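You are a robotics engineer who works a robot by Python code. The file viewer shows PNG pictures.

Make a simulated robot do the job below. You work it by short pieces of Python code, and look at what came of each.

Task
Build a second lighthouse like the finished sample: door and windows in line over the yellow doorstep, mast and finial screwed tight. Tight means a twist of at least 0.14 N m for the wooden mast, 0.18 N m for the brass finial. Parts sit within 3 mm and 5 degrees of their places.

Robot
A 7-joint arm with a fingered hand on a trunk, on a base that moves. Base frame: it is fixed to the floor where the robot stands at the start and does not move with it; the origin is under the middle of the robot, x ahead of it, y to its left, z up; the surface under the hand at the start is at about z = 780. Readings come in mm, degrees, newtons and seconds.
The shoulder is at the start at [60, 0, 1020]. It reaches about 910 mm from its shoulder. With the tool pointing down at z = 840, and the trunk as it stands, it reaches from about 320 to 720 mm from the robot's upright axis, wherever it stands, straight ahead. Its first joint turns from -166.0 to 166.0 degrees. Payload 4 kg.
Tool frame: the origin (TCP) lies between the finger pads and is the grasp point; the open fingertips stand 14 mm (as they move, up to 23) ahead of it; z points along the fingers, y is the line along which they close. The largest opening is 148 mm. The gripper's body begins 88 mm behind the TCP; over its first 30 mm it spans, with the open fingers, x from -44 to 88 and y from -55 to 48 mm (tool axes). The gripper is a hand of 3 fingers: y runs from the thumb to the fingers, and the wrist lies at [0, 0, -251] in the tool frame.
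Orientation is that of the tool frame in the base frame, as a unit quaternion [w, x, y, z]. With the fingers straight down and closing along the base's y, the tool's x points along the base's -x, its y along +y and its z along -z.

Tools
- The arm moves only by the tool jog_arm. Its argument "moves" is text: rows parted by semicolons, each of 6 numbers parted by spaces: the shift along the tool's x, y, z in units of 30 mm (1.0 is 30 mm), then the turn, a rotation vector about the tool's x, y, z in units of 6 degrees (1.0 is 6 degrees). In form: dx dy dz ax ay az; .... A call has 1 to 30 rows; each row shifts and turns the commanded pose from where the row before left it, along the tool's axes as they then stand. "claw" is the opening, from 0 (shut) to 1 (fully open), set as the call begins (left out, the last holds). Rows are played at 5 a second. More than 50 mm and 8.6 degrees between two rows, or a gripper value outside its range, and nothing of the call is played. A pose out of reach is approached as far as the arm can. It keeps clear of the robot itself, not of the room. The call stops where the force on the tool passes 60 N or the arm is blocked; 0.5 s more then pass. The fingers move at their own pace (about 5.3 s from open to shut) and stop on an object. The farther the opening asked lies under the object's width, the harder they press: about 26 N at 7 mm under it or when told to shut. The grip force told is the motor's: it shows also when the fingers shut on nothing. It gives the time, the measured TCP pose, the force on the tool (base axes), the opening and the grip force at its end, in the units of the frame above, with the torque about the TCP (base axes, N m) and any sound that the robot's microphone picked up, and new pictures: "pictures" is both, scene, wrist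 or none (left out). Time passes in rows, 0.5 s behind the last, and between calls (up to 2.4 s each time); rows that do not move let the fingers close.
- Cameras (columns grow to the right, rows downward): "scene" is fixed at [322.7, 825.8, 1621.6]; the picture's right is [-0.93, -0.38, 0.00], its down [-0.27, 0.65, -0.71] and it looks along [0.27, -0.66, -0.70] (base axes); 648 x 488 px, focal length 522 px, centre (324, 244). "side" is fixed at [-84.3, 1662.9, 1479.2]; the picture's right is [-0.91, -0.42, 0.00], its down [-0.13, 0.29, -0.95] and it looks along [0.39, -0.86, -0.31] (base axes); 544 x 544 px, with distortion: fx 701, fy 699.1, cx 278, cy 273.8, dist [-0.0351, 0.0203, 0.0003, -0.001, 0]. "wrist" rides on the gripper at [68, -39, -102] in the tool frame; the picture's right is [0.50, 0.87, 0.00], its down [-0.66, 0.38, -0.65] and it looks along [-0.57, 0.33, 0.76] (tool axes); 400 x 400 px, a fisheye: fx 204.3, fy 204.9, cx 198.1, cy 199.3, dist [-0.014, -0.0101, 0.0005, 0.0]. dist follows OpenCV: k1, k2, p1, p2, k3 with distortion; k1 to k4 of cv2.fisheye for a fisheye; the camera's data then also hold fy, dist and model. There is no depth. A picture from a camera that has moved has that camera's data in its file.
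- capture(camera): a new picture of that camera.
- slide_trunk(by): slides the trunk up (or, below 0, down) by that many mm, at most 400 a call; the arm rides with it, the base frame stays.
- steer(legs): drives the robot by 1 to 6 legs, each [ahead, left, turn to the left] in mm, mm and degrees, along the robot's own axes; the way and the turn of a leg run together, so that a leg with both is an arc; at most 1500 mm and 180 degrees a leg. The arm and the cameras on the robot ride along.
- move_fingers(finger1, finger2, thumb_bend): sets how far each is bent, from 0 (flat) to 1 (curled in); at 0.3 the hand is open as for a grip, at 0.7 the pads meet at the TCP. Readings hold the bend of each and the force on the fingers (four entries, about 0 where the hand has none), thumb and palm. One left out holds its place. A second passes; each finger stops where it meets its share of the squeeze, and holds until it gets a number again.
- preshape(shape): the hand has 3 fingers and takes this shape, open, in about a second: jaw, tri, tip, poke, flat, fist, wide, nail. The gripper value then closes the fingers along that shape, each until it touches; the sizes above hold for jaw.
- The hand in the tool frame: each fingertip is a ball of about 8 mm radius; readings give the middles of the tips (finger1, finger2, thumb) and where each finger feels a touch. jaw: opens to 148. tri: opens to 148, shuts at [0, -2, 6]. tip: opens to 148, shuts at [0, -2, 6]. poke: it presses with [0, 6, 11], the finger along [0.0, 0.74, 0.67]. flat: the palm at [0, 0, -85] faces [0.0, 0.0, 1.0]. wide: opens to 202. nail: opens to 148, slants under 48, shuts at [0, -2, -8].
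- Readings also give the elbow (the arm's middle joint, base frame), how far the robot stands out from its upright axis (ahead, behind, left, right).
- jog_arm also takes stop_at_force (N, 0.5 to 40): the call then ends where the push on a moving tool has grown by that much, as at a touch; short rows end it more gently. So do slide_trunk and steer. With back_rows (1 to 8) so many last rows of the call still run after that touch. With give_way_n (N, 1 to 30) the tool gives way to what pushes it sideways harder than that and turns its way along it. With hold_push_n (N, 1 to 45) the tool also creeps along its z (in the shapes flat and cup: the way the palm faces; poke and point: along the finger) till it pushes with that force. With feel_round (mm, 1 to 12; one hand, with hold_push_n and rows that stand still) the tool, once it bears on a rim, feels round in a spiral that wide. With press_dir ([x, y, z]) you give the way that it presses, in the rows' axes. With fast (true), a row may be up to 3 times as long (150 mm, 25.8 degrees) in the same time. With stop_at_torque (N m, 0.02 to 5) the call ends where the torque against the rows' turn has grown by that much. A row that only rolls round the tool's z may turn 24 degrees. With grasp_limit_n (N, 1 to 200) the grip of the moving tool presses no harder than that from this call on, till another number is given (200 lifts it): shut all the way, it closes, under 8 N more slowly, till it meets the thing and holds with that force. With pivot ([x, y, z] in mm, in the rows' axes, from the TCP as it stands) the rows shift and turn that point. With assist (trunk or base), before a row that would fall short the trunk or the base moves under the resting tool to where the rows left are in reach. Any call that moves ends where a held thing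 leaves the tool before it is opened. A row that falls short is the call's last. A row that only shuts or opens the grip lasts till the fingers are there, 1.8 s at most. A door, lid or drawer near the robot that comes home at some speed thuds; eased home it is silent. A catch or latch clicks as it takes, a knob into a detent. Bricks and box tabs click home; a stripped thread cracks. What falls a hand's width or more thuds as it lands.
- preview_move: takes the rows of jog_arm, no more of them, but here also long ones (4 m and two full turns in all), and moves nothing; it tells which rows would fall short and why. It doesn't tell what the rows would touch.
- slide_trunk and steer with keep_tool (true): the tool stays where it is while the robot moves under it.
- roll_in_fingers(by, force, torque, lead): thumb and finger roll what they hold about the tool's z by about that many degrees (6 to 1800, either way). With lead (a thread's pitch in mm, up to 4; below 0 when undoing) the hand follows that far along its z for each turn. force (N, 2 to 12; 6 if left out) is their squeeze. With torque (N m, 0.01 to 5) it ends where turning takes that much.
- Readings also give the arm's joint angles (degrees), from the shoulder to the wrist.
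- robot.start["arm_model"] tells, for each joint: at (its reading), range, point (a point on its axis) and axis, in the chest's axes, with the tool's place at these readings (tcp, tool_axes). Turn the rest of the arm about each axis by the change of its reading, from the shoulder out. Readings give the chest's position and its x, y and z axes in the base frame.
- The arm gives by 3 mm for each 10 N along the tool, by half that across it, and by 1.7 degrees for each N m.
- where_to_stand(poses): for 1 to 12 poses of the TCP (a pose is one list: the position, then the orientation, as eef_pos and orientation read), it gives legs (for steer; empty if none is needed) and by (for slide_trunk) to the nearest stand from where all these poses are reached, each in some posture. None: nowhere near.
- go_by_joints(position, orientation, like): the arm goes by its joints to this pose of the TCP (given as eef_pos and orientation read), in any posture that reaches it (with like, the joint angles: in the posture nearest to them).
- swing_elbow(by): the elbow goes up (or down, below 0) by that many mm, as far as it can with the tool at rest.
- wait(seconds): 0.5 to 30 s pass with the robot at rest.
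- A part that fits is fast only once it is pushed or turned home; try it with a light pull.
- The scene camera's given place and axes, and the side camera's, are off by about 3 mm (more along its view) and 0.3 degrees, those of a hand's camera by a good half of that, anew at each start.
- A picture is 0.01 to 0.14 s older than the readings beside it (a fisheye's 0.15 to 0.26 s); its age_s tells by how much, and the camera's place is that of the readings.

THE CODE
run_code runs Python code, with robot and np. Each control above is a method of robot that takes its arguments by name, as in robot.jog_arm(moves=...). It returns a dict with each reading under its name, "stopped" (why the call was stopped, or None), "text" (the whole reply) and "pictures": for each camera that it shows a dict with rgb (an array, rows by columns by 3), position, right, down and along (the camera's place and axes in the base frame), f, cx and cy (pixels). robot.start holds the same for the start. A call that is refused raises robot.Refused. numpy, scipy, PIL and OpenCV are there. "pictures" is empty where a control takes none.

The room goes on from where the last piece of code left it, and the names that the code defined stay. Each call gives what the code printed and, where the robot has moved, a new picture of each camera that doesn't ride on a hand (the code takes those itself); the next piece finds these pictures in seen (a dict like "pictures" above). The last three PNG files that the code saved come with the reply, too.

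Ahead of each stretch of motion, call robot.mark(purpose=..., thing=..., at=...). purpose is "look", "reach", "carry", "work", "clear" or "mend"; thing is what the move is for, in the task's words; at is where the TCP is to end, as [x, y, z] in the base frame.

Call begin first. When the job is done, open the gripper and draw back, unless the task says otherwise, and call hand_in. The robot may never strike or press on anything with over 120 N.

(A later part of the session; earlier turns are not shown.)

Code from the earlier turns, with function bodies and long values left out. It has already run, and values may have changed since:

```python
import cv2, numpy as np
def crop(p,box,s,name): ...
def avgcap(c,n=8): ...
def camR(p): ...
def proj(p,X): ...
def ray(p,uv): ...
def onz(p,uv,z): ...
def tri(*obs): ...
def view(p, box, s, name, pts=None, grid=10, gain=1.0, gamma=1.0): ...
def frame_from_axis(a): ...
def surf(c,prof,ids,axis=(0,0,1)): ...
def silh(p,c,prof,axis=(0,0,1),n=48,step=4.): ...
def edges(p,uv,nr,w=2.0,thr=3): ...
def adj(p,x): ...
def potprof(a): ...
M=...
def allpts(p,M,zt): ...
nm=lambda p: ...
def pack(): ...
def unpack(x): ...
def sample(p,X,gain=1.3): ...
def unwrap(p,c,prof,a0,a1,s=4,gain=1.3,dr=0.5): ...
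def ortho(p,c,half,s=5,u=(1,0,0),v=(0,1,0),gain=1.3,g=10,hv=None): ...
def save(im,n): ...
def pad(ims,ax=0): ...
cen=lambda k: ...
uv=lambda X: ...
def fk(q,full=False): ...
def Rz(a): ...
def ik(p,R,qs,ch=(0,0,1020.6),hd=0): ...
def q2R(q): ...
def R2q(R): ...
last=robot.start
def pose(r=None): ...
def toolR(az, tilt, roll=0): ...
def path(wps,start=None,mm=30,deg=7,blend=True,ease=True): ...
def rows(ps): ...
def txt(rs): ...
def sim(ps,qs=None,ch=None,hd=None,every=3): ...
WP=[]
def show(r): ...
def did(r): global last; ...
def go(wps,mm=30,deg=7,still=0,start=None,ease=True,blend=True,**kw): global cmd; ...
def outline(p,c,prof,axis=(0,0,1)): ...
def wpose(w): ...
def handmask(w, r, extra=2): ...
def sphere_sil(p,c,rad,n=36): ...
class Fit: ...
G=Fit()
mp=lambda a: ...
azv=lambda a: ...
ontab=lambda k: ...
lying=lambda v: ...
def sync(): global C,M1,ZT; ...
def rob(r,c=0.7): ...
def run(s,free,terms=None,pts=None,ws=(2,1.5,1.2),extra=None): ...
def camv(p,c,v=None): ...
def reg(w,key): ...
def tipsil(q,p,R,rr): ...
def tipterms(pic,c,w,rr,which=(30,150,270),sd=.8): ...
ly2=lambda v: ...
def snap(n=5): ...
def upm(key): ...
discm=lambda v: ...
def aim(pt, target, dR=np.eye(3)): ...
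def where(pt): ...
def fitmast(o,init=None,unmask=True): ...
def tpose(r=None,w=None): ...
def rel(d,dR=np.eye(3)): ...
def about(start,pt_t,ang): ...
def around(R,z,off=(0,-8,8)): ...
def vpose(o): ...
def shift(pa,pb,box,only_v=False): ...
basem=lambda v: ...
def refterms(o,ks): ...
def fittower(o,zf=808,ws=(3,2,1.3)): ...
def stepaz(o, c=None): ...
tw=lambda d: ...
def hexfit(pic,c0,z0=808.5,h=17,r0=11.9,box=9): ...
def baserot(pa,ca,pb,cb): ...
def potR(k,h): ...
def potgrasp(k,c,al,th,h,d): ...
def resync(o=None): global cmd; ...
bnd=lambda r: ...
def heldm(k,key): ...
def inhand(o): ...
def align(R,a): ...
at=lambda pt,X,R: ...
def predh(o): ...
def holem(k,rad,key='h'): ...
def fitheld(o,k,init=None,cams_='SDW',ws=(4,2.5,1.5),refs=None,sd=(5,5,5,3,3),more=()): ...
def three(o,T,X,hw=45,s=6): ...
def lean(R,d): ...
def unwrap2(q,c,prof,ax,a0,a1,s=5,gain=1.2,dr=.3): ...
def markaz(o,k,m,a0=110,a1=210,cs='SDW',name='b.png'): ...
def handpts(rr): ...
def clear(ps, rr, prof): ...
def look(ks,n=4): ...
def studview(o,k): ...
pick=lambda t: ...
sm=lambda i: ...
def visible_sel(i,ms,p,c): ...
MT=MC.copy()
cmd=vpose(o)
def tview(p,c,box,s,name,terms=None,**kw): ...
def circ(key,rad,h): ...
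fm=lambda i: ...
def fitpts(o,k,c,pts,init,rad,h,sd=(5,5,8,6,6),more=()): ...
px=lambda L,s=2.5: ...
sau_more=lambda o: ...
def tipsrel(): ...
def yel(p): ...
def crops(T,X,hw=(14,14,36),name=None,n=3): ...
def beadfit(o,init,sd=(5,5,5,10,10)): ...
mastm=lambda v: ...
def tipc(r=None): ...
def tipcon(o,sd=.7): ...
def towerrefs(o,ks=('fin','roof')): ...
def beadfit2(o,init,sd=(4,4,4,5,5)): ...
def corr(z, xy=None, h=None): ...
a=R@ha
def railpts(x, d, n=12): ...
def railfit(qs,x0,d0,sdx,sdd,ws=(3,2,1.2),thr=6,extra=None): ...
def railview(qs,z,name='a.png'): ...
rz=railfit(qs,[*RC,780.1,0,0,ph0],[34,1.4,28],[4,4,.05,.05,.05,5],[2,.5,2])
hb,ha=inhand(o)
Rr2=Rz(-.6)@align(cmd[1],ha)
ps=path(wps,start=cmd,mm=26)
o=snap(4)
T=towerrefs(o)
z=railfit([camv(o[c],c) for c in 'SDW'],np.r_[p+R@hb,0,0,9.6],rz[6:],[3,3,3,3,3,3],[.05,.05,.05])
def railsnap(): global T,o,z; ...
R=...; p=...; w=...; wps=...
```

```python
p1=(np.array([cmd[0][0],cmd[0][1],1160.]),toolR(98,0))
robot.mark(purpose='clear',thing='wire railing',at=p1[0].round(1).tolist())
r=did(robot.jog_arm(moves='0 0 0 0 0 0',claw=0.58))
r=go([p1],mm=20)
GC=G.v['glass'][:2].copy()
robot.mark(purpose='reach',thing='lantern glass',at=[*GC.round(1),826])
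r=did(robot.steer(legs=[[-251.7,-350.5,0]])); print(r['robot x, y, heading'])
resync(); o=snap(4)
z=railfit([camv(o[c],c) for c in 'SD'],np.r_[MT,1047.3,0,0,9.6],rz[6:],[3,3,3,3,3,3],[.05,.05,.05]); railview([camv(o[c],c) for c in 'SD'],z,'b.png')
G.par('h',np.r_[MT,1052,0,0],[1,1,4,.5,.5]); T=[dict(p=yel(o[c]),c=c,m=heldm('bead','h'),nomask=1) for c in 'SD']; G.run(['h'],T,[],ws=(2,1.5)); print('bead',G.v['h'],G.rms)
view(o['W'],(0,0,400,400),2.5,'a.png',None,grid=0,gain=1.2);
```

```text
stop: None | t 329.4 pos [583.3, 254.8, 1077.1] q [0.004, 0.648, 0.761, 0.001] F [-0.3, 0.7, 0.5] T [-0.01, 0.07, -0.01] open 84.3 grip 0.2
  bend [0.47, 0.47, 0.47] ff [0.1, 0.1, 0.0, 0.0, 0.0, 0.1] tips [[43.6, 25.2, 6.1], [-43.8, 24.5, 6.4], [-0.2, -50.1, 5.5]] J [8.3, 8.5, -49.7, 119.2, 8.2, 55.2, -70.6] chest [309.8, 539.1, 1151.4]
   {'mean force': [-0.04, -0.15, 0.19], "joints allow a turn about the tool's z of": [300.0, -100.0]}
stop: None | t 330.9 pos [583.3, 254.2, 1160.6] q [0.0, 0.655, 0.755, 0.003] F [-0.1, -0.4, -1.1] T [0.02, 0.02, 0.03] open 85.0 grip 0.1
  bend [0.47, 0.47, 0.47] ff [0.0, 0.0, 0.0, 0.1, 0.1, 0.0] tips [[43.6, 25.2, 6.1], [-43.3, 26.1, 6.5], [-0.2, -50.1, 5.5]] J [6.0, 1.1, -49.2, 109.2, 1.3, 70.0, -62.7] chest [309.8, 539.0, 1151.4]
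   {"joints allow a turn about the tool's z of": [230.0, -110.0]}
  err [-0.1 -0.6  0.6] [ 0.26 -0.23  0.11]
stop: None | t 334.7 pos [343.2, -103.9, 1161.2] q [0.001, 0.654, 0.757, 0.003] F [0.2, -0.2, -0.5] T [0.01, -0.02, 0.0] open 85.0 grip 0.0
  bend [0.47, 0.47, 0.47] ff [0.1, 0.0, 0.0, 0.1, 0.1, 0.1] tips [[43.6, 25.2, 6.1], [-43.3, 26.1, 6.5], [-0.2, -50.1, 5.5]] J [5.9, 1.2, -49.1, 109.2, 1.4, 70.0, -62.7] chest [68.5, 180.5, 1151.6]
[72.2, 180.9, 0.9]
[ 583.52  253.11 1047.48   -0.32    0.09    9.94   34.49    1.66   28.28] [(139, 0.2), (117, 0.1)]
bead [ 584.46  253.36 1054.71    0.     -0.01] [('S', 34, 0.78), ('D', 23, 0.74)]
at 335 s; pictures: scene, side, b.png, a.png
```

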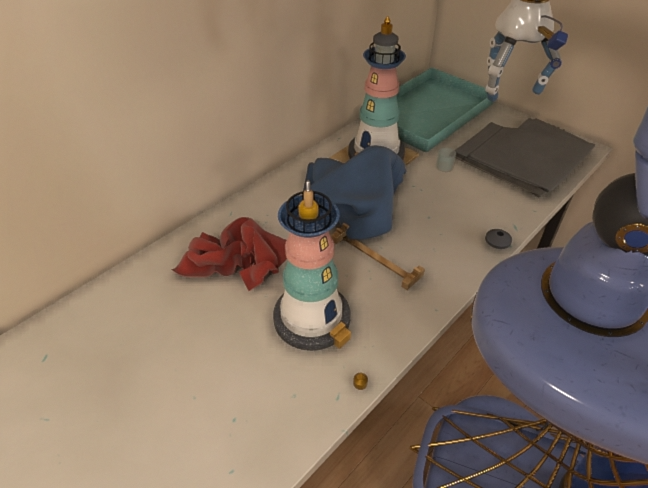

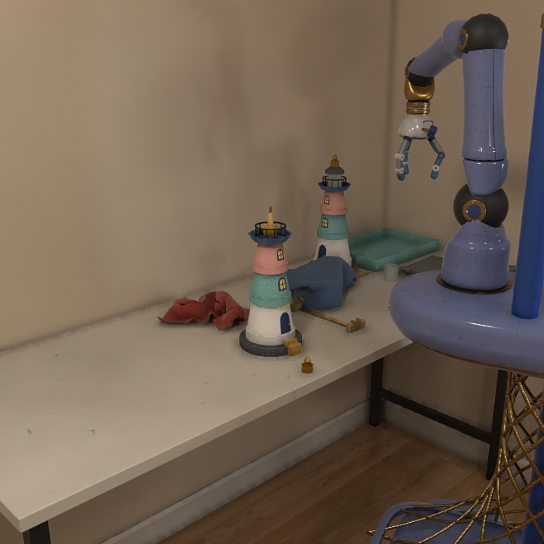

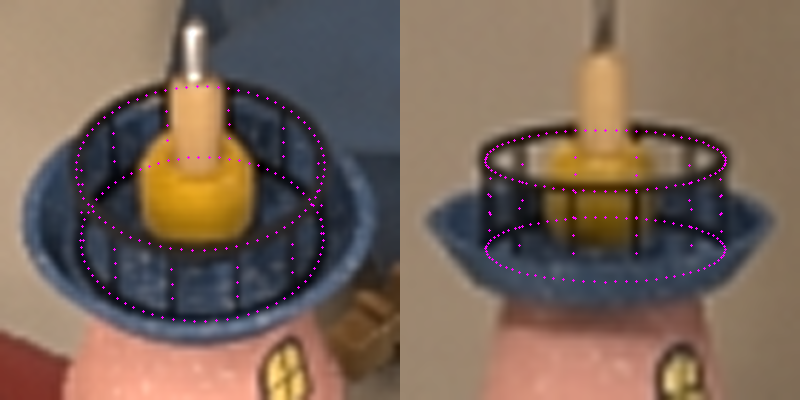

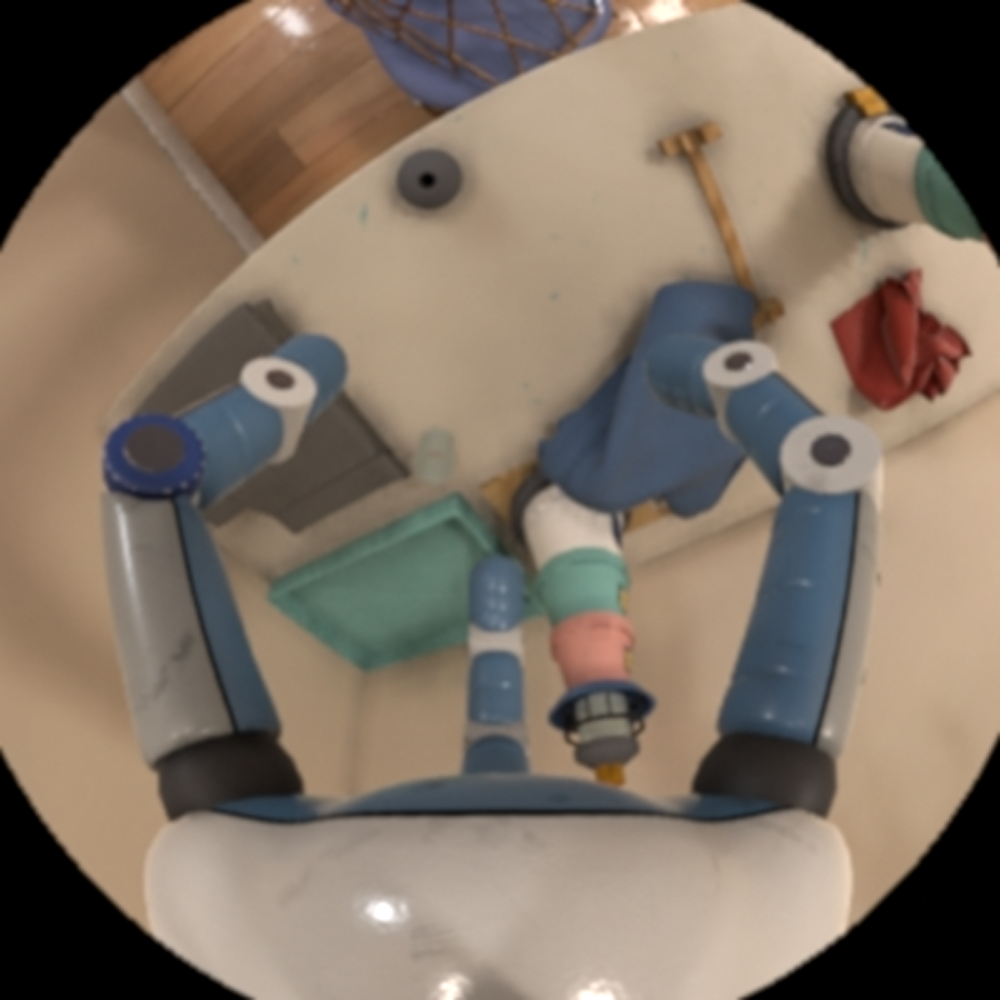

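```python
rows_=[]
for zz in (1051.5,1054):
    G.v['h']=np.r_[MT,zz,0,0]; Tt=[dict(p=o[c],c=c,m=heldm('bead','h')) for c in 'SD']+[dict(p=WP[-2]['W'],c='W',m=heldm('bead','h')),dict(p=WP[-2]['W'],c='W',m=circ('h',17.5,0))]
    rows_.append(crops(Tt,[*MT,1066],hw=(16,14,36)))
save(pad(rows_,0),'b.png')
T=refterms(o,['roof','glass']); G.run([o['W']['key']],T,[],ws=(3,2,1.3)); print(G.v[o['W']['key']],vpose(o)[0]-cmd[0])
save(crops([dict(p=o[c],c=c,m=ontab('glass')) for c in 'SDW'],[*GC,802],hw=(18,18,18)),'a.png')
```

```text
[ 0.26  0.16  0.08  0.06 -0.06 -0.05] [-0.22  0.36  0.07]
at 335 s; pictures: b.png, a.png
```

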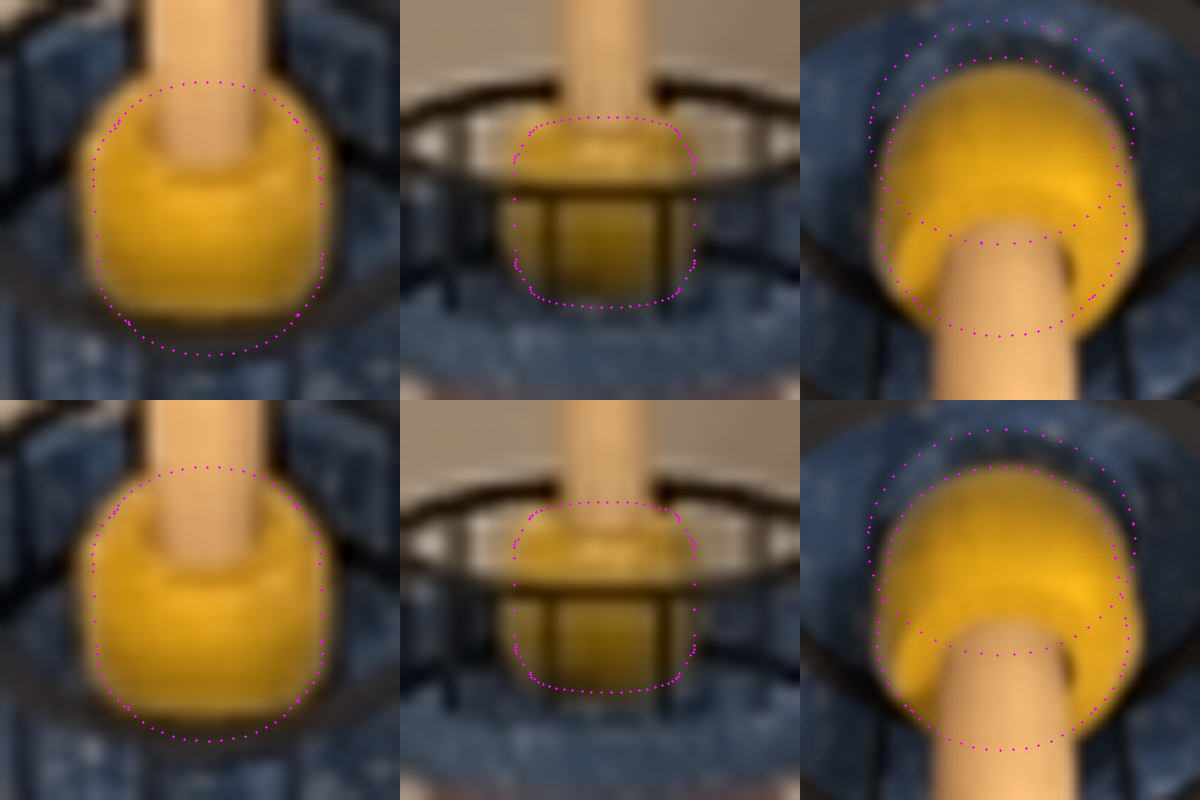

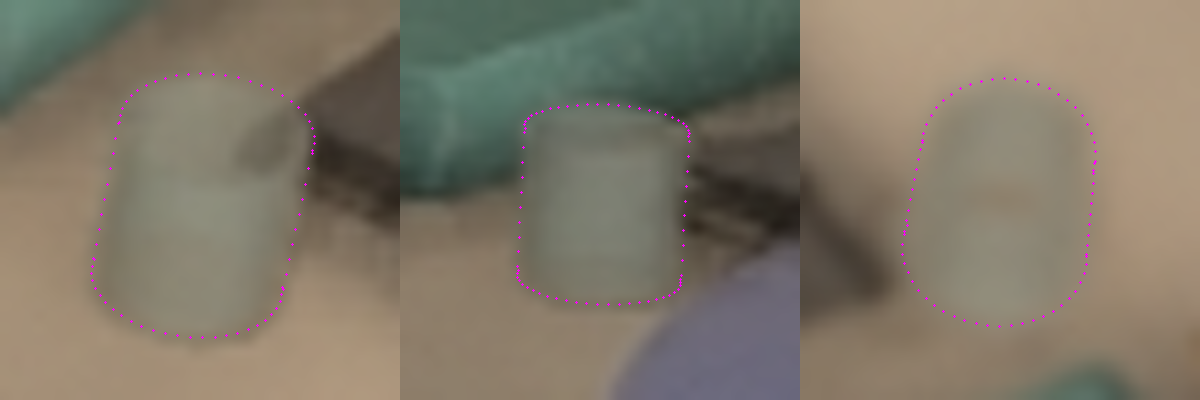

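```python
Rg=toolR(90,0)
wps=[(np.array([430,-290,1010.]),Rg),(np.r_[GC,905],Rg),(np.r_[GC,858],Rg)]
ps=path(wps,start=cmd,mm=30); sim(ps,every=5)
r=go(wps,mm=30,claw=0.45)
o=look(['glass','roof'])
save(crops([dict(p=o[c],c=c,m=ontab('glass')) for c in 'SDW'],[*GC,802],hw=(30,24,50)),'b.png'); print(tpose()[0]-cmd[0])
```

```text
0 [ 343. -104. 1161.] [  6.   1. -49. 109.   1.  70. -63.] 0.0 elbow [ 156.  151. 1488.]
5 [ 391. -205. 1100.] [ 24.  27. -45.  93.  21.  68. -77.] 0.0 elbow [ 283.   89. 1439.]
10 [ 433. -297. 1000.] [ 37.  50. -38.  72.  31.  68. -76.] 0.0 elbow [ 339.   -0. 1345.]
15 [ 454. -342.  872.] [ 44.  69. -34.  56.  36.  63. -74.] 0.0 elbow [ 352.  -57. 1242.]
16 [ 454. -342.  858.] [ 44.  71. -33.  56.  36.  62. -74.] 0.0 elbow [ 353.  -59. 1233.]
stop: None | t 338.3 pos [453.1, -342.2, 856.9] q [-0.001, 0.709, 0.705, 0.001] F [0.1, 0.0, 0.5] T [-0.02, 0.02, 0.02] open 65.3 grip 0.1
  bend [0.52, 0.52, 0.52] ff [0.0, 0.0, 0.0, 0.0, 0.1, 0.0] tips [[35.2, 20.9, 5.7], [-35.6, 20.2, 5.9], [0.1, -41.0, 5.7]] J [45.0, 71.1, -33.3, 55.1, 35.8, 62.5, -74.1] chest [69.0, 180.8, 1151.3]
   {"joints allow a turn about the tool's z of": [250.0, -130.0]}
  err [-0.4 -0.1 -1.1] [ 0.16  0.   -0.32]
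[-0.05 -0.2   0.08 -0.03  0.01  0.  ] pose-cmd [-1.15 -0.94  0.36] [ 0.04  0.3  -0.08] [('W', 54, 0.47)]
[-0.62 -0.64 -0.42]
at 338 s; pictures: scene, side, a.png, b.png
```

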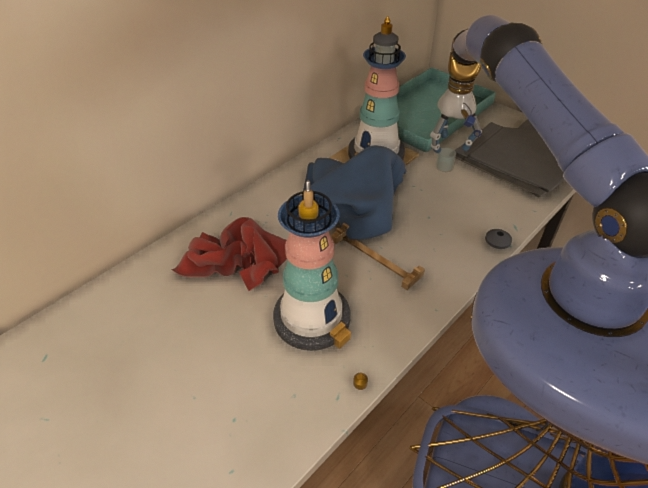

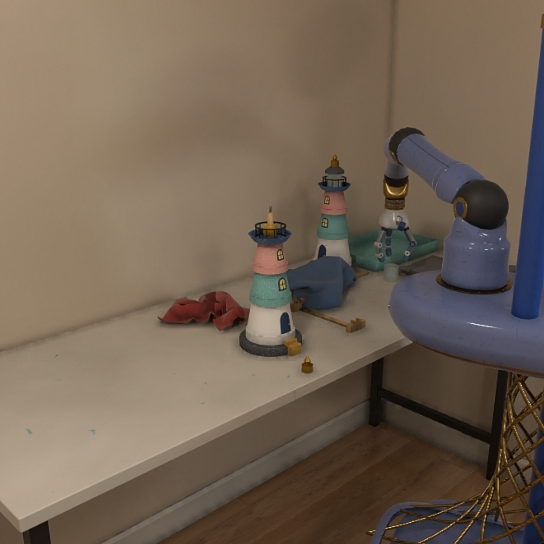

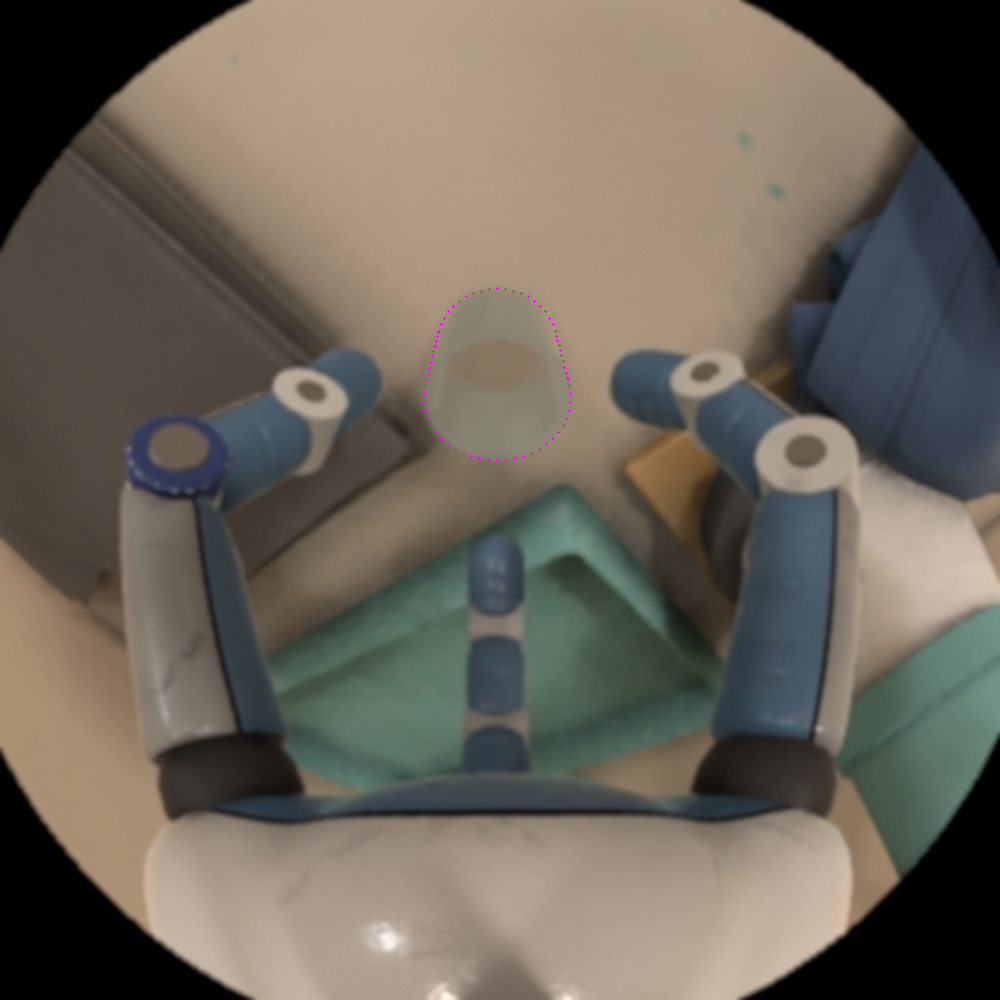

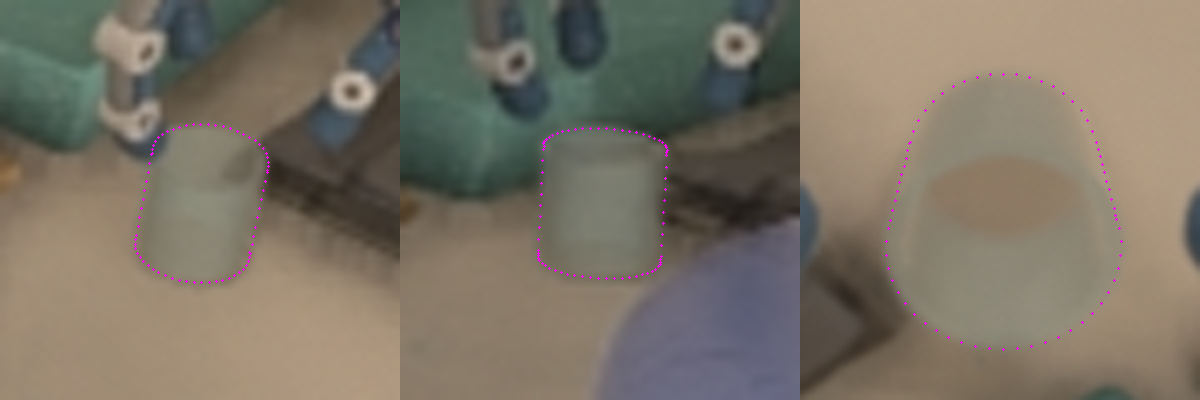

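```python
G.par('gi',[19.5],2)
def arc(q,c,near,w=50):
    a0=np.arctan2(*(q['position'][:2]-np.array(c[:2]))[::-1])
    def s(ids,u,nr):
        P=surf(np.zeros(3),[(1,0),(1,.01)],ids,(0,0,1)); d=np.cos(np.arctan2(P[:,1],P[:,0])-a0); return (d if near else -d)>np.cos(np.radians(w))
    return s
def gin(top): return lambda v:([*v['glass'][:2],780.1+top*v['glass'][3]],[(v['gi'][0],0),(v['gi'][0],.01)],(0,0,1))
T=[dict(p=w[c],c=c,m=ontab('glass')) for w in (WP[-2],o) for c in 'SDW']+[dict(p=o['W'],c='W',m=gin(1),sel=arc(o['W'],GC,1,40)),dict(p=o['W'],c='W',m=gin(0),sel=arc(o['W'],GC,0,55))]
G.par('glass',G.v['glass'],[1,1,1,1.5]); G.run(['glass','gi',o['W']['key']],T,[],ws=(3,2,1.3)); print(G.v['glass'],G.v['gi'],G.rms,vpose(o)[0]-cmd[0])
GC=G.v['glass'][:2].copy(); p=(2*vpose(o)[0]+tpose()[0])/3; d=np.r_[GC,780.1+G.v['glass'][3]-3.5+6]-p; print(d)
r=go([rel([d[0],d[1],-12]),rel(d)],mm=12)
r=did(robot.jog_arm(moves='0 0 0 0 0 0;0 0 0 0 0 0',claw=0,grasp_limit_n=6))
def glassfit(o,init,sd=(3,3,3,3,3),more=(),cs='SD'):
    G.par('h',init,list(sd)); hh=G.v['glass'][3]; gi=G.v['gi'][0]
    T=[dict(p=o[c],c=c,m=heldm('glass','h'),sd=1.2) for c in cs]+[dict(p=o['W'],c='W',m=heldm('glass','h')),dict(p=o['W'],c='W',m=circ('h',gi,hh),sel=arc(o['W'],init,1,25),nomask=1),dict(p=o['W'],c='W',m=circ('h',gi,0),sel=arc(o['W'],init,0,35),nomask=1)]+list(more)
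    G.run(['h',o['W']['key']],T,[],ws=(3,2,1.5),extra=tipcon(o)); print(G.v['h'],G.v[o['W']['key']],G.rms); return T
o=snap(4); T=glassfit(o,np.r_[GC,780.5,0,0]); hb,ha=inhand(o); tipsrel(); save(crops(T,[*GC,802],hw=(24,20,50)),'b.png')
```

```text
[ 453.62 -341.49   22.73   43.56] [19.98] [('S', 48, 0.46), ('D', 38, 0.41), ('W', 45, 0.46), ('S', 48, 0.52), ('D', 38, 0.42), ('W', 52, 0.4), ('W', 11, 0.17), ('W', 10, 0.43)] [-1.11 -0.59  0.31]
[  1.03   1.19 -31.91]
stop: None | t 339.5 pos [453.6, -341.3, 825.5] q [-0.001, 0.709, 0.705, 0.001] F [-0.6, 0.3, 0.5] T [-0.01, 0.03, 0.01] open 65.3 grip 0.1
  bend [0.52, 0.52, 0.52] ff [0.0, 0.0, 0.1, 0.1, 0.0, 0.0] tips [[35.2, 20.9, 5.7], [-35.6, 20.2, 5.9], [0.1, -41.0, 5.7]] J [44.8, 75.2, -34.2, 53.5, 38.5, 60.7, -74.6] chest [69.1, 181.0, 1152.1]
   {"joints allow a turn about the tool's z of": [250.0, -120.0]}
  err [-1.  -0.4 -0.6] [ 0.16  0.   -0.32]
stop: None | t 341.1 pos [453.6, -341.3, 825.7] q [-0.001, 0.709, 0.705, 0.001] F [-0.3, 0.1, -0.6] T [0.05, 0.04, -0.02] open 41.2 grip 5.7
  bend [0.59, 0.59, 0.6] ff [5.1, 5.2, 0.1, 0.0, 5.1, 0.0] tips [[24.5, 15.0, 4.3], [-24.8, 14.8, 6.0], [0.1, -27.1, 5.9]] J [44.8, 75.1, -34.2, 53.6, 38.5, 60.7, -74.6] chest [69.1, 181.0, 1152.1]
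   {'mean force': [-0.28, 0.1, -0.1], 'touch': [[19.2, 12.2, 5.1], [-20.1, 13.2, 6.7], [0.7, -21.3, 5.5]], "joints allow a turn about the tool's z of": [250.0, -120.0]}
[ 455.66 -339.91  781.31   -0.22   -1.07] [ 0.13 -0.21  0.16 -0.02 -0.01  0.  ] [('S', 49, 0.78), ('D', 36, 0.79), ('W', 33, 0.46), ('W', 7, 0.31), ('W', 9, 0.32)]
in hand: base [ 1.33  2.51 44.87] axis [-0.02 -0.01 -1.  ] axis at palm [ -1.05   1.27 -85.  ]
tip radial, height 27.2 40.0
tip radial, height 28.4 39.2
tip radial, height 29.2 39.3
at 341 s; pictures: scene, side, b.png
```

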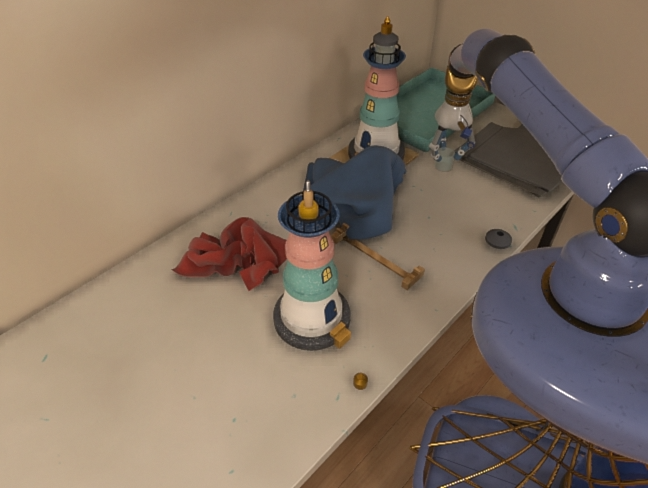

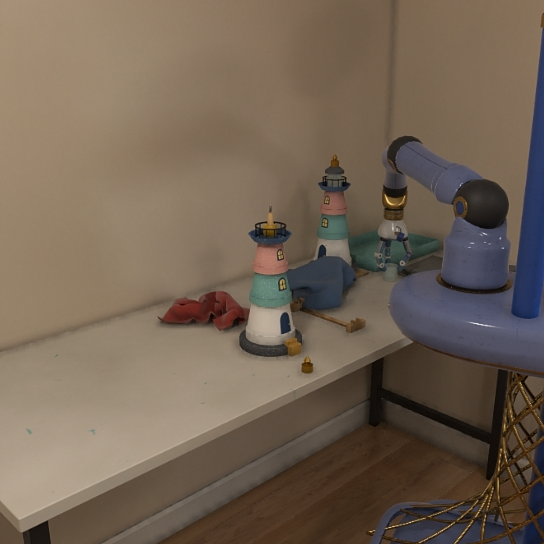

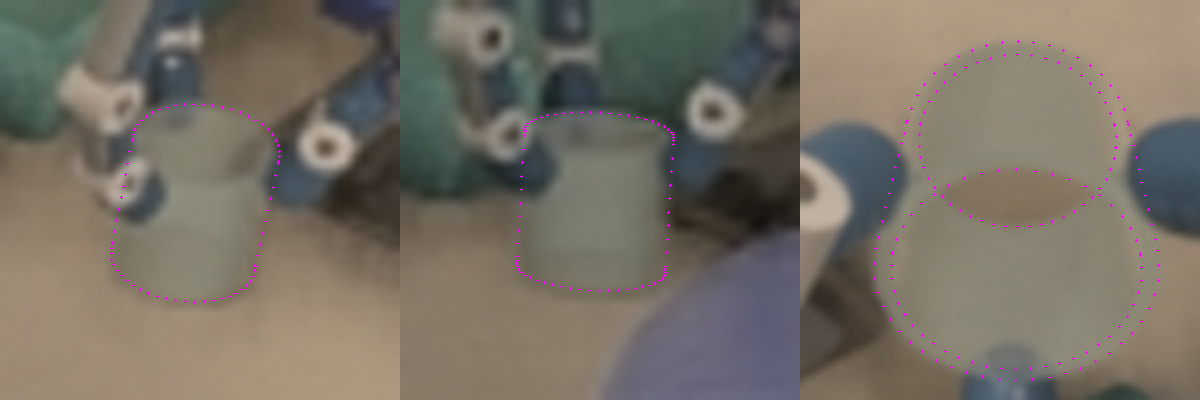

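```python
Rg2=align(toolR(86,0),ha*[.6,.6,1]/np.linalg.norm(ha*[.6,.6,1]))
robot.mark(purpose='carry',thing='lantern glass over the lamp bead',at=at(hb,[*MT,1047.5],Rg2)[0].round(1).tolist())
wps=[rel([-3,8,70]),(np.array([465,-190,1080.]),Rg2),(np.array([540,110,1192.]),Rg2),at(hb,[MT[0]-2,MT[1]-7,1146],Rg2),at(hb,[*MT,1120],Rg2),at(hb,[*MT,1090],Rg2)]
ps=path(wps,start=cmd,mm=29); print(len(ps)); print(np.array([[np.linalg.norm((p+R@hb)[:2]-MT),(p+R@hb)[2]] for p,R in ps[-10:]]).round().tolist())
ps=path(wps[:4],start=cmd,mm=31,ease=True); ps2=path(wps[4:],start=wps[3],mm=16,ease=False); rs=rows(ps+ps2[1:]); print(len(rs))
assert len(rs)<=30
r=did(robot.jog_arm(moves=txt(rs))); cmd=ps2[-1]
o=snap(4); p,R=tpose(); a=R@ha
T=glassfit(o,np.r_[p+R@hb,np.degrees(a[:2])],more=towerrefs(o)[1:2]+refterms(o,['fin','roof'])); hb,ha=inhand(o); tipsrel(); save(crops(T,[*MT,1100],hw=(40,34,66)),'b.png')
```

```text
32
[[188.0, 1145.0], [160.0, 1147.0], [132.0, 1147.0], [104.0, 1147.0], [76.0, 1147.0], [48.0, 1147.0], [20.0, 1146.0], [1.0, 1132.0], [0.0, 1104.0], [0.0, 1090.0]]
31
Traceback (most recent call last):
  File "code111", line 6, in <module>
    assert len(rs)<=30
           ^^^^^^^^^^^
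AssertionError
at 341 s; pictures: none, as the robot has not moved
```

```python
ps=path(wps[:4],start=cmd,mm=32.5,ease=True); ps2=path(wps[4:],start=wps[3],mm=16,ease=False); rs=rows(ps+ps2[1:]); print(len(rs))
assert len(rs)<=30
r=did(robot.jog_arm(moves=txt(rs))); cmd=ps2[-1]
o=snap(4); p,R=tpose(); a=R@ha
T=glassfit(o,np.r_[p+R@hb,np.degrees(a[:2])],more=towerrefs(o)[1:2]+refterms(o,['fin','roof'])); hb,ha=inhand(o); tipsrel(); save(crops(T,[*MT,1100],hw=(40,34,66)),'b.png')
```

```text
30
stop: None | t 347.6 pos [583.1, 252.1, 1134.2] q [0.003, 0.733, 0.68, -0.005] F [0.0, -0.1, 0.7] T [-0.02, 0.01, 0.0] open 41.0 grip 6.6
  bend [0.59, 0.59, 0.6] ff [5.0, 5.7, 0.1, 0.0, 5.2, 0.2] tips [[25.0, 14.6, 6.0], [-24.9, 15.1, 5.3], [0.1, -27.1, 5.9]] J [-38.7, 23.2, -40.9, 90.6, 15.1, 72.4, 0.7] chest [68.3, 180.3, 1151.8]
   {'touch': [[19.9, 12.5, 5.7], [-20.1, 13.3, 5.6], [0.7, -20.6, 5.4]], "joints allow a turn about the tool's z of": [210.0, -180.0]}
[ 584.09  252.39 1089.75   -0.1    -0.32] [ 0.41 -0.2   0.59  0.07  0.07  0.06] [('S', 57, 0.45), ('D', 44, 0.61), ('W', 33, 0.41), ('W', 6, 0.96), ('W', 9, 0.44), ('W', 32, 0.38), ('W', 24, 0.43), ('W', 36, 0.28)]
in hand: base [ 1.08  2.47 44.95] axis [-0.02 -0.01 -1.  ] axis at palm [ -1.35   1.36 -85.  ]
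tip radial, height 27.6 38.4
tip radial, height 28.4 40.0
tip radial, height 29.2 39.3
at 348 s; pictures: scene, side, b.png
```

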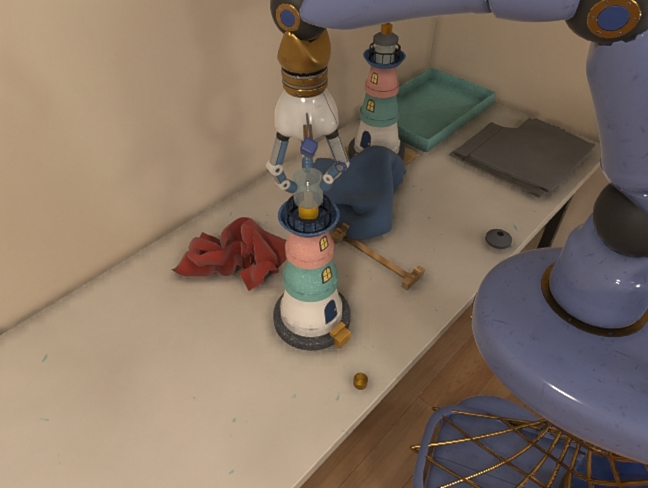

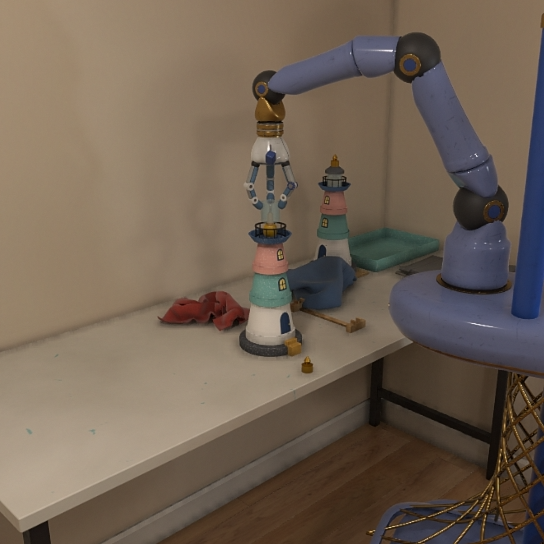

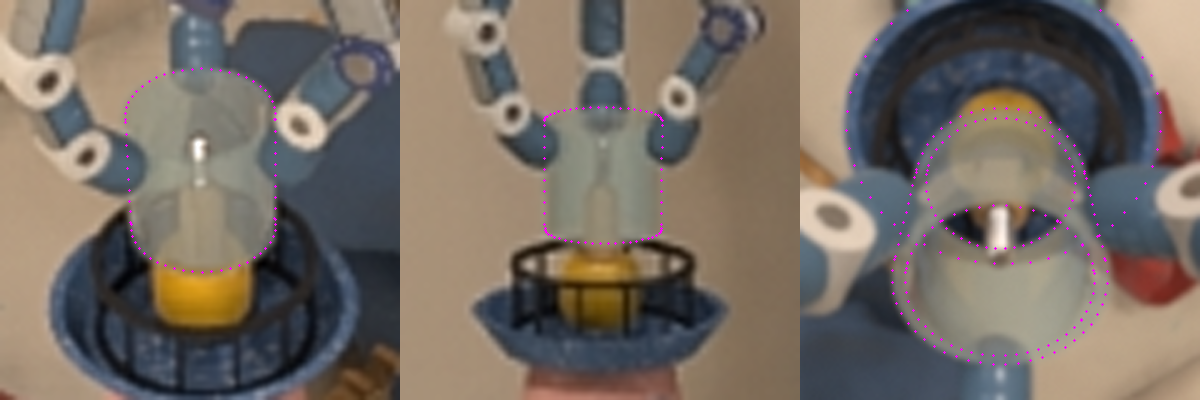

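```python
AX=np.array([584.25,253.5])
w=corr(1046.0,xy=AX,h=np.r_[G.v['h'][:3],G.v['h'][3:5]*.5])
r=go([(w[0]+[0,0,30],w[1]),w],mm=4,ease=False,blend=False,stop_at_force=2.5)
o=snap(4); p,R=tpose(); a=R@ha
T=glassfit(o,np.r_[p+R@hb,np.degrees(a[:2])],more=towerrefs(o)[1:2]+refterms(o,['fin','roof'])); hb,ha=inhand(o); tipsrel(); save(crops(T,[*MT,1075],hw=(40,34,66)),'b.png')
```

```text
stop: stopped in row 11: the force on the tool changed by as much as was asked; the commanded pose now lies on the row's line, as far along as the tool got | t 350.6 pos [583.3, 252.4, 1092.1] q [0.003, 0.732, 0.682, -0.005] F [-0.3, 0.2, 1.0] T [-0.01, 0.0, -0.05] open 41.8 grip 6.1
  bend [0.59, 0.58, 0.6] ff [5.8, 5.7, 0.0, 0.1, 5.2, 0.1] tips [[24.8, 15.0, 4.4], [-24.7, 16.1, 4.9], [-0.6, -25.5, 5.6]] J [-37.8, 25.3, -39.4, 95.2, 16.6, 65.9, -0.4] chest [68.3, 180.3, 1151.8]
   {'touch': [[19.9, 12.9, 4.8], [-20.2, 14.2, 5.2], [-0.4, -21.1, 5.8]], "joints allow a turn about the tool's z of": [210.0, -190.0], 'stopped in row 11': "the force on the tool changed by as much as was asked; the commanded pose now lies on the row's line, as far along as the tool got"}
[ 584.88  253.84 1049.      0.11   -1.28] [-0.3  -0.25  0.33  0.01  0.08 -0.01] [('S', 53, 0.56), ('D', 41, 0.65), ('W', 35, 0.41), ('W', 6, 0.33), ('W', 2, 0.84), ('W', 25, 0.38), ('W', 30, 0.53), ('W', 37, 0.3)]
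in hand: base [ 1.61  2.39 44.59] axis [-0.03 -0.   -1.  ] axis at palm [ -2.74   2.02 -85.  ]
tip radial, height 27.6 39.4
tip radial, height 28.5 40.5
tip radial, height 27.8 39.1
at 351 s; pictures: scene, side, b.png
```

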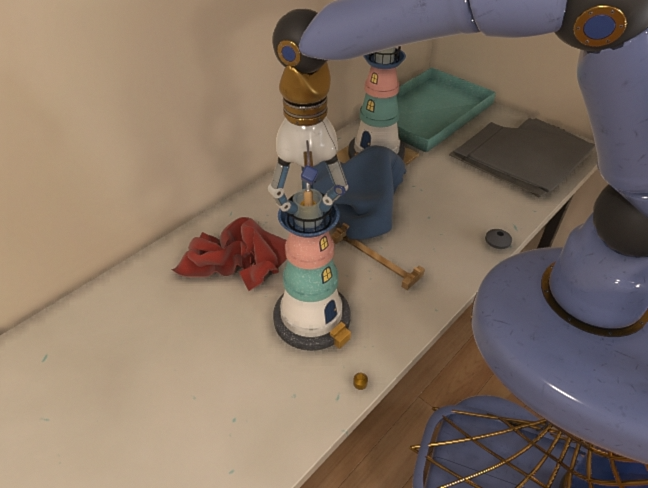

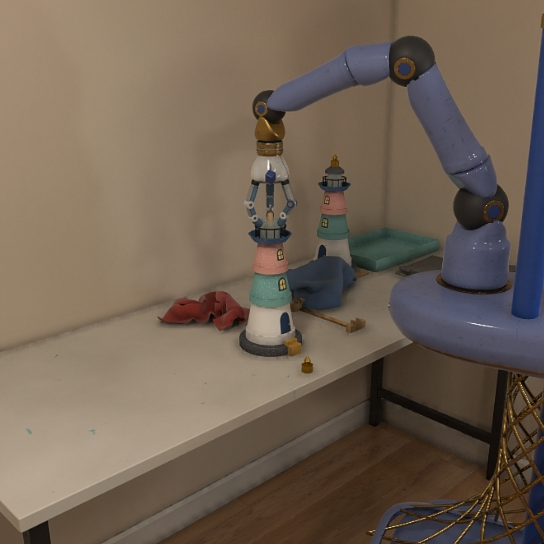

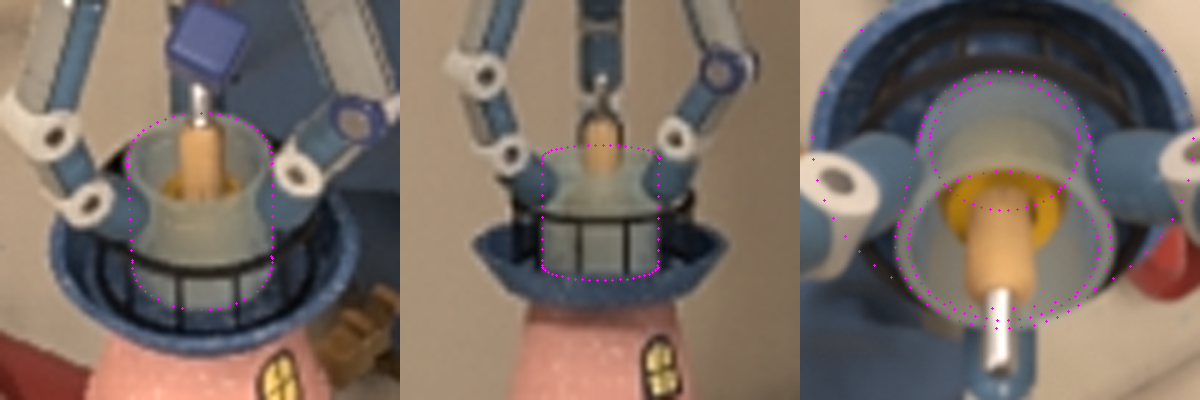

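```python
prof6=[(780,88),(812,88),(813,59),(894,44),(895,50),(970,35),(971,41),(1042,27),(1043,40),(1057,50),(1058,36),(1077.5,36),(1078,23),(1092,23),(1092.5,7),(1124,7)]
FC=G.v['roof'][:2].copy(); Rf=toolR(45,0)
p1=(np.array([cmd[0][0],cmd[0][1],1156.]),toolR(86,0))
wps=[(np.array([490,100,1150.]),toolR(75,0)),(np.array([320,-85,1000.]),toolR(50,0)),(np.r_[FC,880],Rf),(np.r_[FC,832],Rf)]
ps=path(wps,start=p1,mm=30); sim(ps,every=4); print(clear(ps,42,prof6))
robot.mark(purpose='clear',thing='lantern glass',at=p1[0].round(1).tolist())
r=did(robot.jog_arm(moves='0 0 0 0 0 0',claw=0.36))
r=go([p1],mm=18,claw=0.46)
robot.mark(purpose='reach',thing='roof',at=[*FC.round(1),795])
print(robot.preview_move(moves=txt(rows(ps)))['text'])
r=go(wps,mm=30,claw=0.56)
o=look(['roof'])
save(crops([dict(p=o[c],c=c,m=ontab('roof')) for c in 'SW'],[*FC,792],hw=(24,24,50)),'b.png'); print(tpose()[0]-cmd[0])
G.par('gl',np.r_[AX,1047.7,0,0],[2,2,2,.3,.3]); T=[dict(p=o[c],c=c,m=heldm('glass','gl')) for c in 'SD']; G.run(['gl'],T,[],ws=(2,1.5,1)); print('glass',G.v['gl'],G.rms)
z=railfit([camv(o[c],c) for c in 'SD'],np.r_[MT,1047.3,0,0,9.6],rz[6:],[3,3,3,3,3,3],[.05,.05,.05])
save(crops(T,[*MT,1080],hw=(36,30,66)),'c.png')
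```

```text
0 [ 583.  252. 1156.] [-38.  22. -40.  88.  15.  75.   1.] 0.0 elbow [ 261.  259. 1453.]
4 [ 531.  161. 1154.] [-36.  12. -46. 101.   9.  71.  -1.] 0.0 elbow [ 219.  217. 1476.]
8 [ 463.   64. 1142.] [-31.   2. -52. 112.   2.  67.  -2.] 0.0 elbow [ 171.  174. 1488.]
12 [ 393.  -18. 1091.] [-22.   1. -61. 122.   1.  57. -10.] 0.0 elbow [ 165.  162. 1488.]
16 [ 328.  -80. 1013.] [ -1.  15. -59. 130.  19.  44. -33.] 0.0 elbow [ 236.  152. 1472.]
20 [ 280. -104.  907.] [ 27.  30. -40. 134.  43.  29. -58.] 0.0 elbow [ 292.   75. 1429.]
23 [ 277. -106.  832.] [ 43.  40. -23. 133.  59.  17. -72.] 0.0 elbow [ 301.    8. 1387.]
[33, 22, 16, 28, 50, 75, 102, 124, 145, 164, 184, 205, 227, 249, 269, 284, 294, 304, 315, 326, 335, 339, 331, 325]
stop: None | t 352.1 pos [583.2, 252.5, 1092.2] q [0.003, 0.732, 0.682, -0.005] F [-0.3, -0.3, 0.5] T [-0.03, -0.02, -0.01] open 55.7 grip 0.0
  bend [0.56, 0.55, 0.55] ff [0.6, 0.4, 0.1, 0.0, 0.0, 0.0] tips [[28.6, 16.7, 4.6], [-30.4, 17.1, 5.0], [0.1, -34.6, 6.0]] J [-37.9, 25.3, -39.4, 95.2, 16.6, 65.9, -0.4] chest [68.3, 180.3, 1151.8]
   {'mean force': [0.11, -0.22, 0.77], 'touch': [[28.1, 18.3, 13.7], [-27.9, 20.8, 15.6], None], "joints allow a turn about the tool's z of": [210.0, -190.0]}
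stop: None | t 353.5 pos [583.3, 253.8, 1157.6] q [-0.001, 0.732, 0.682, -0.002] F [0.5, 1.1, 0.8] T [0.0, 0.01, -0.02] open 68.1 grip 0.1
  bend [0.52, 0.52, 0.51] ff [0.0, 0.1, 0.0, 0.0, 0.1, 0.0] tips [[36.8, 21.0, 6.2], [-36.0, 20.9, 6.2], [-0.7, -42.2, 5.7]] J [-37.5, 22.1, -39.8, 87.3, 14.3, 76.1, 1.5] chest [68.3, 180.3, 1151.8]
   {"joints allow a turn about the tool's z of": [210.0, -180.0]}
  err [0.  1.4 1.6] [-0.07  0.25 -0.05]
every row is in reach
fingertips at the last pose, as now bent (base frame): [[316.0, -93.0, 828.0], [264.0, -145.0, 829.0], [245.0, -75.0, 828.0]]
stop: None | t 358.5 pos [272.9, -103.7, 833.7] q [-0.002, 0.924, 0.383, -0.004] F [0.0, -0.2, -0.1] T [0.0, 0.04, -0.01] open 82.7 grip 0.1
  bend [0.48, 0.48, 0.47] ff [0.0, 0.0, 0.0, 0.0, 0.0, 0.0] tips [[42.1, 25.5, 5.8], [-41.5, 25.2, 6.1], [-0.1, -50.4, 5.6]] J [41.1, 40.5, -24.9, 133.4, 60.3, 17.9, -73.6] chest [68.4, 180.1, 1152.1]
   {"joints allow a turn about the tool's z of": [260.0, -220.0]}
  err [-3.9  1.8  1.7] [0.04 0.51 0.03]
[ 0.62  0.28  0.04  0.02 -0.07 -0.02] pose-cmd [-4.21  1.77  2.99] [-0.01  0.62  0.17] [('W', 51, 0.39)]
[-4.12  1.74  2.18]
glass [ 584.23  254.09 1049.05   -0.01   -0.05] [('S', 60, 0.38), ('D', 41, 0.49)]
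[ 583.58  253.74 1047.52   -0.09    0.03    9.31   34.49    1.66   28.28] [(117, 0.2), (106, 0.11)]
at 359 s; pictures: scene, side, a.png, b.png, c.png
```

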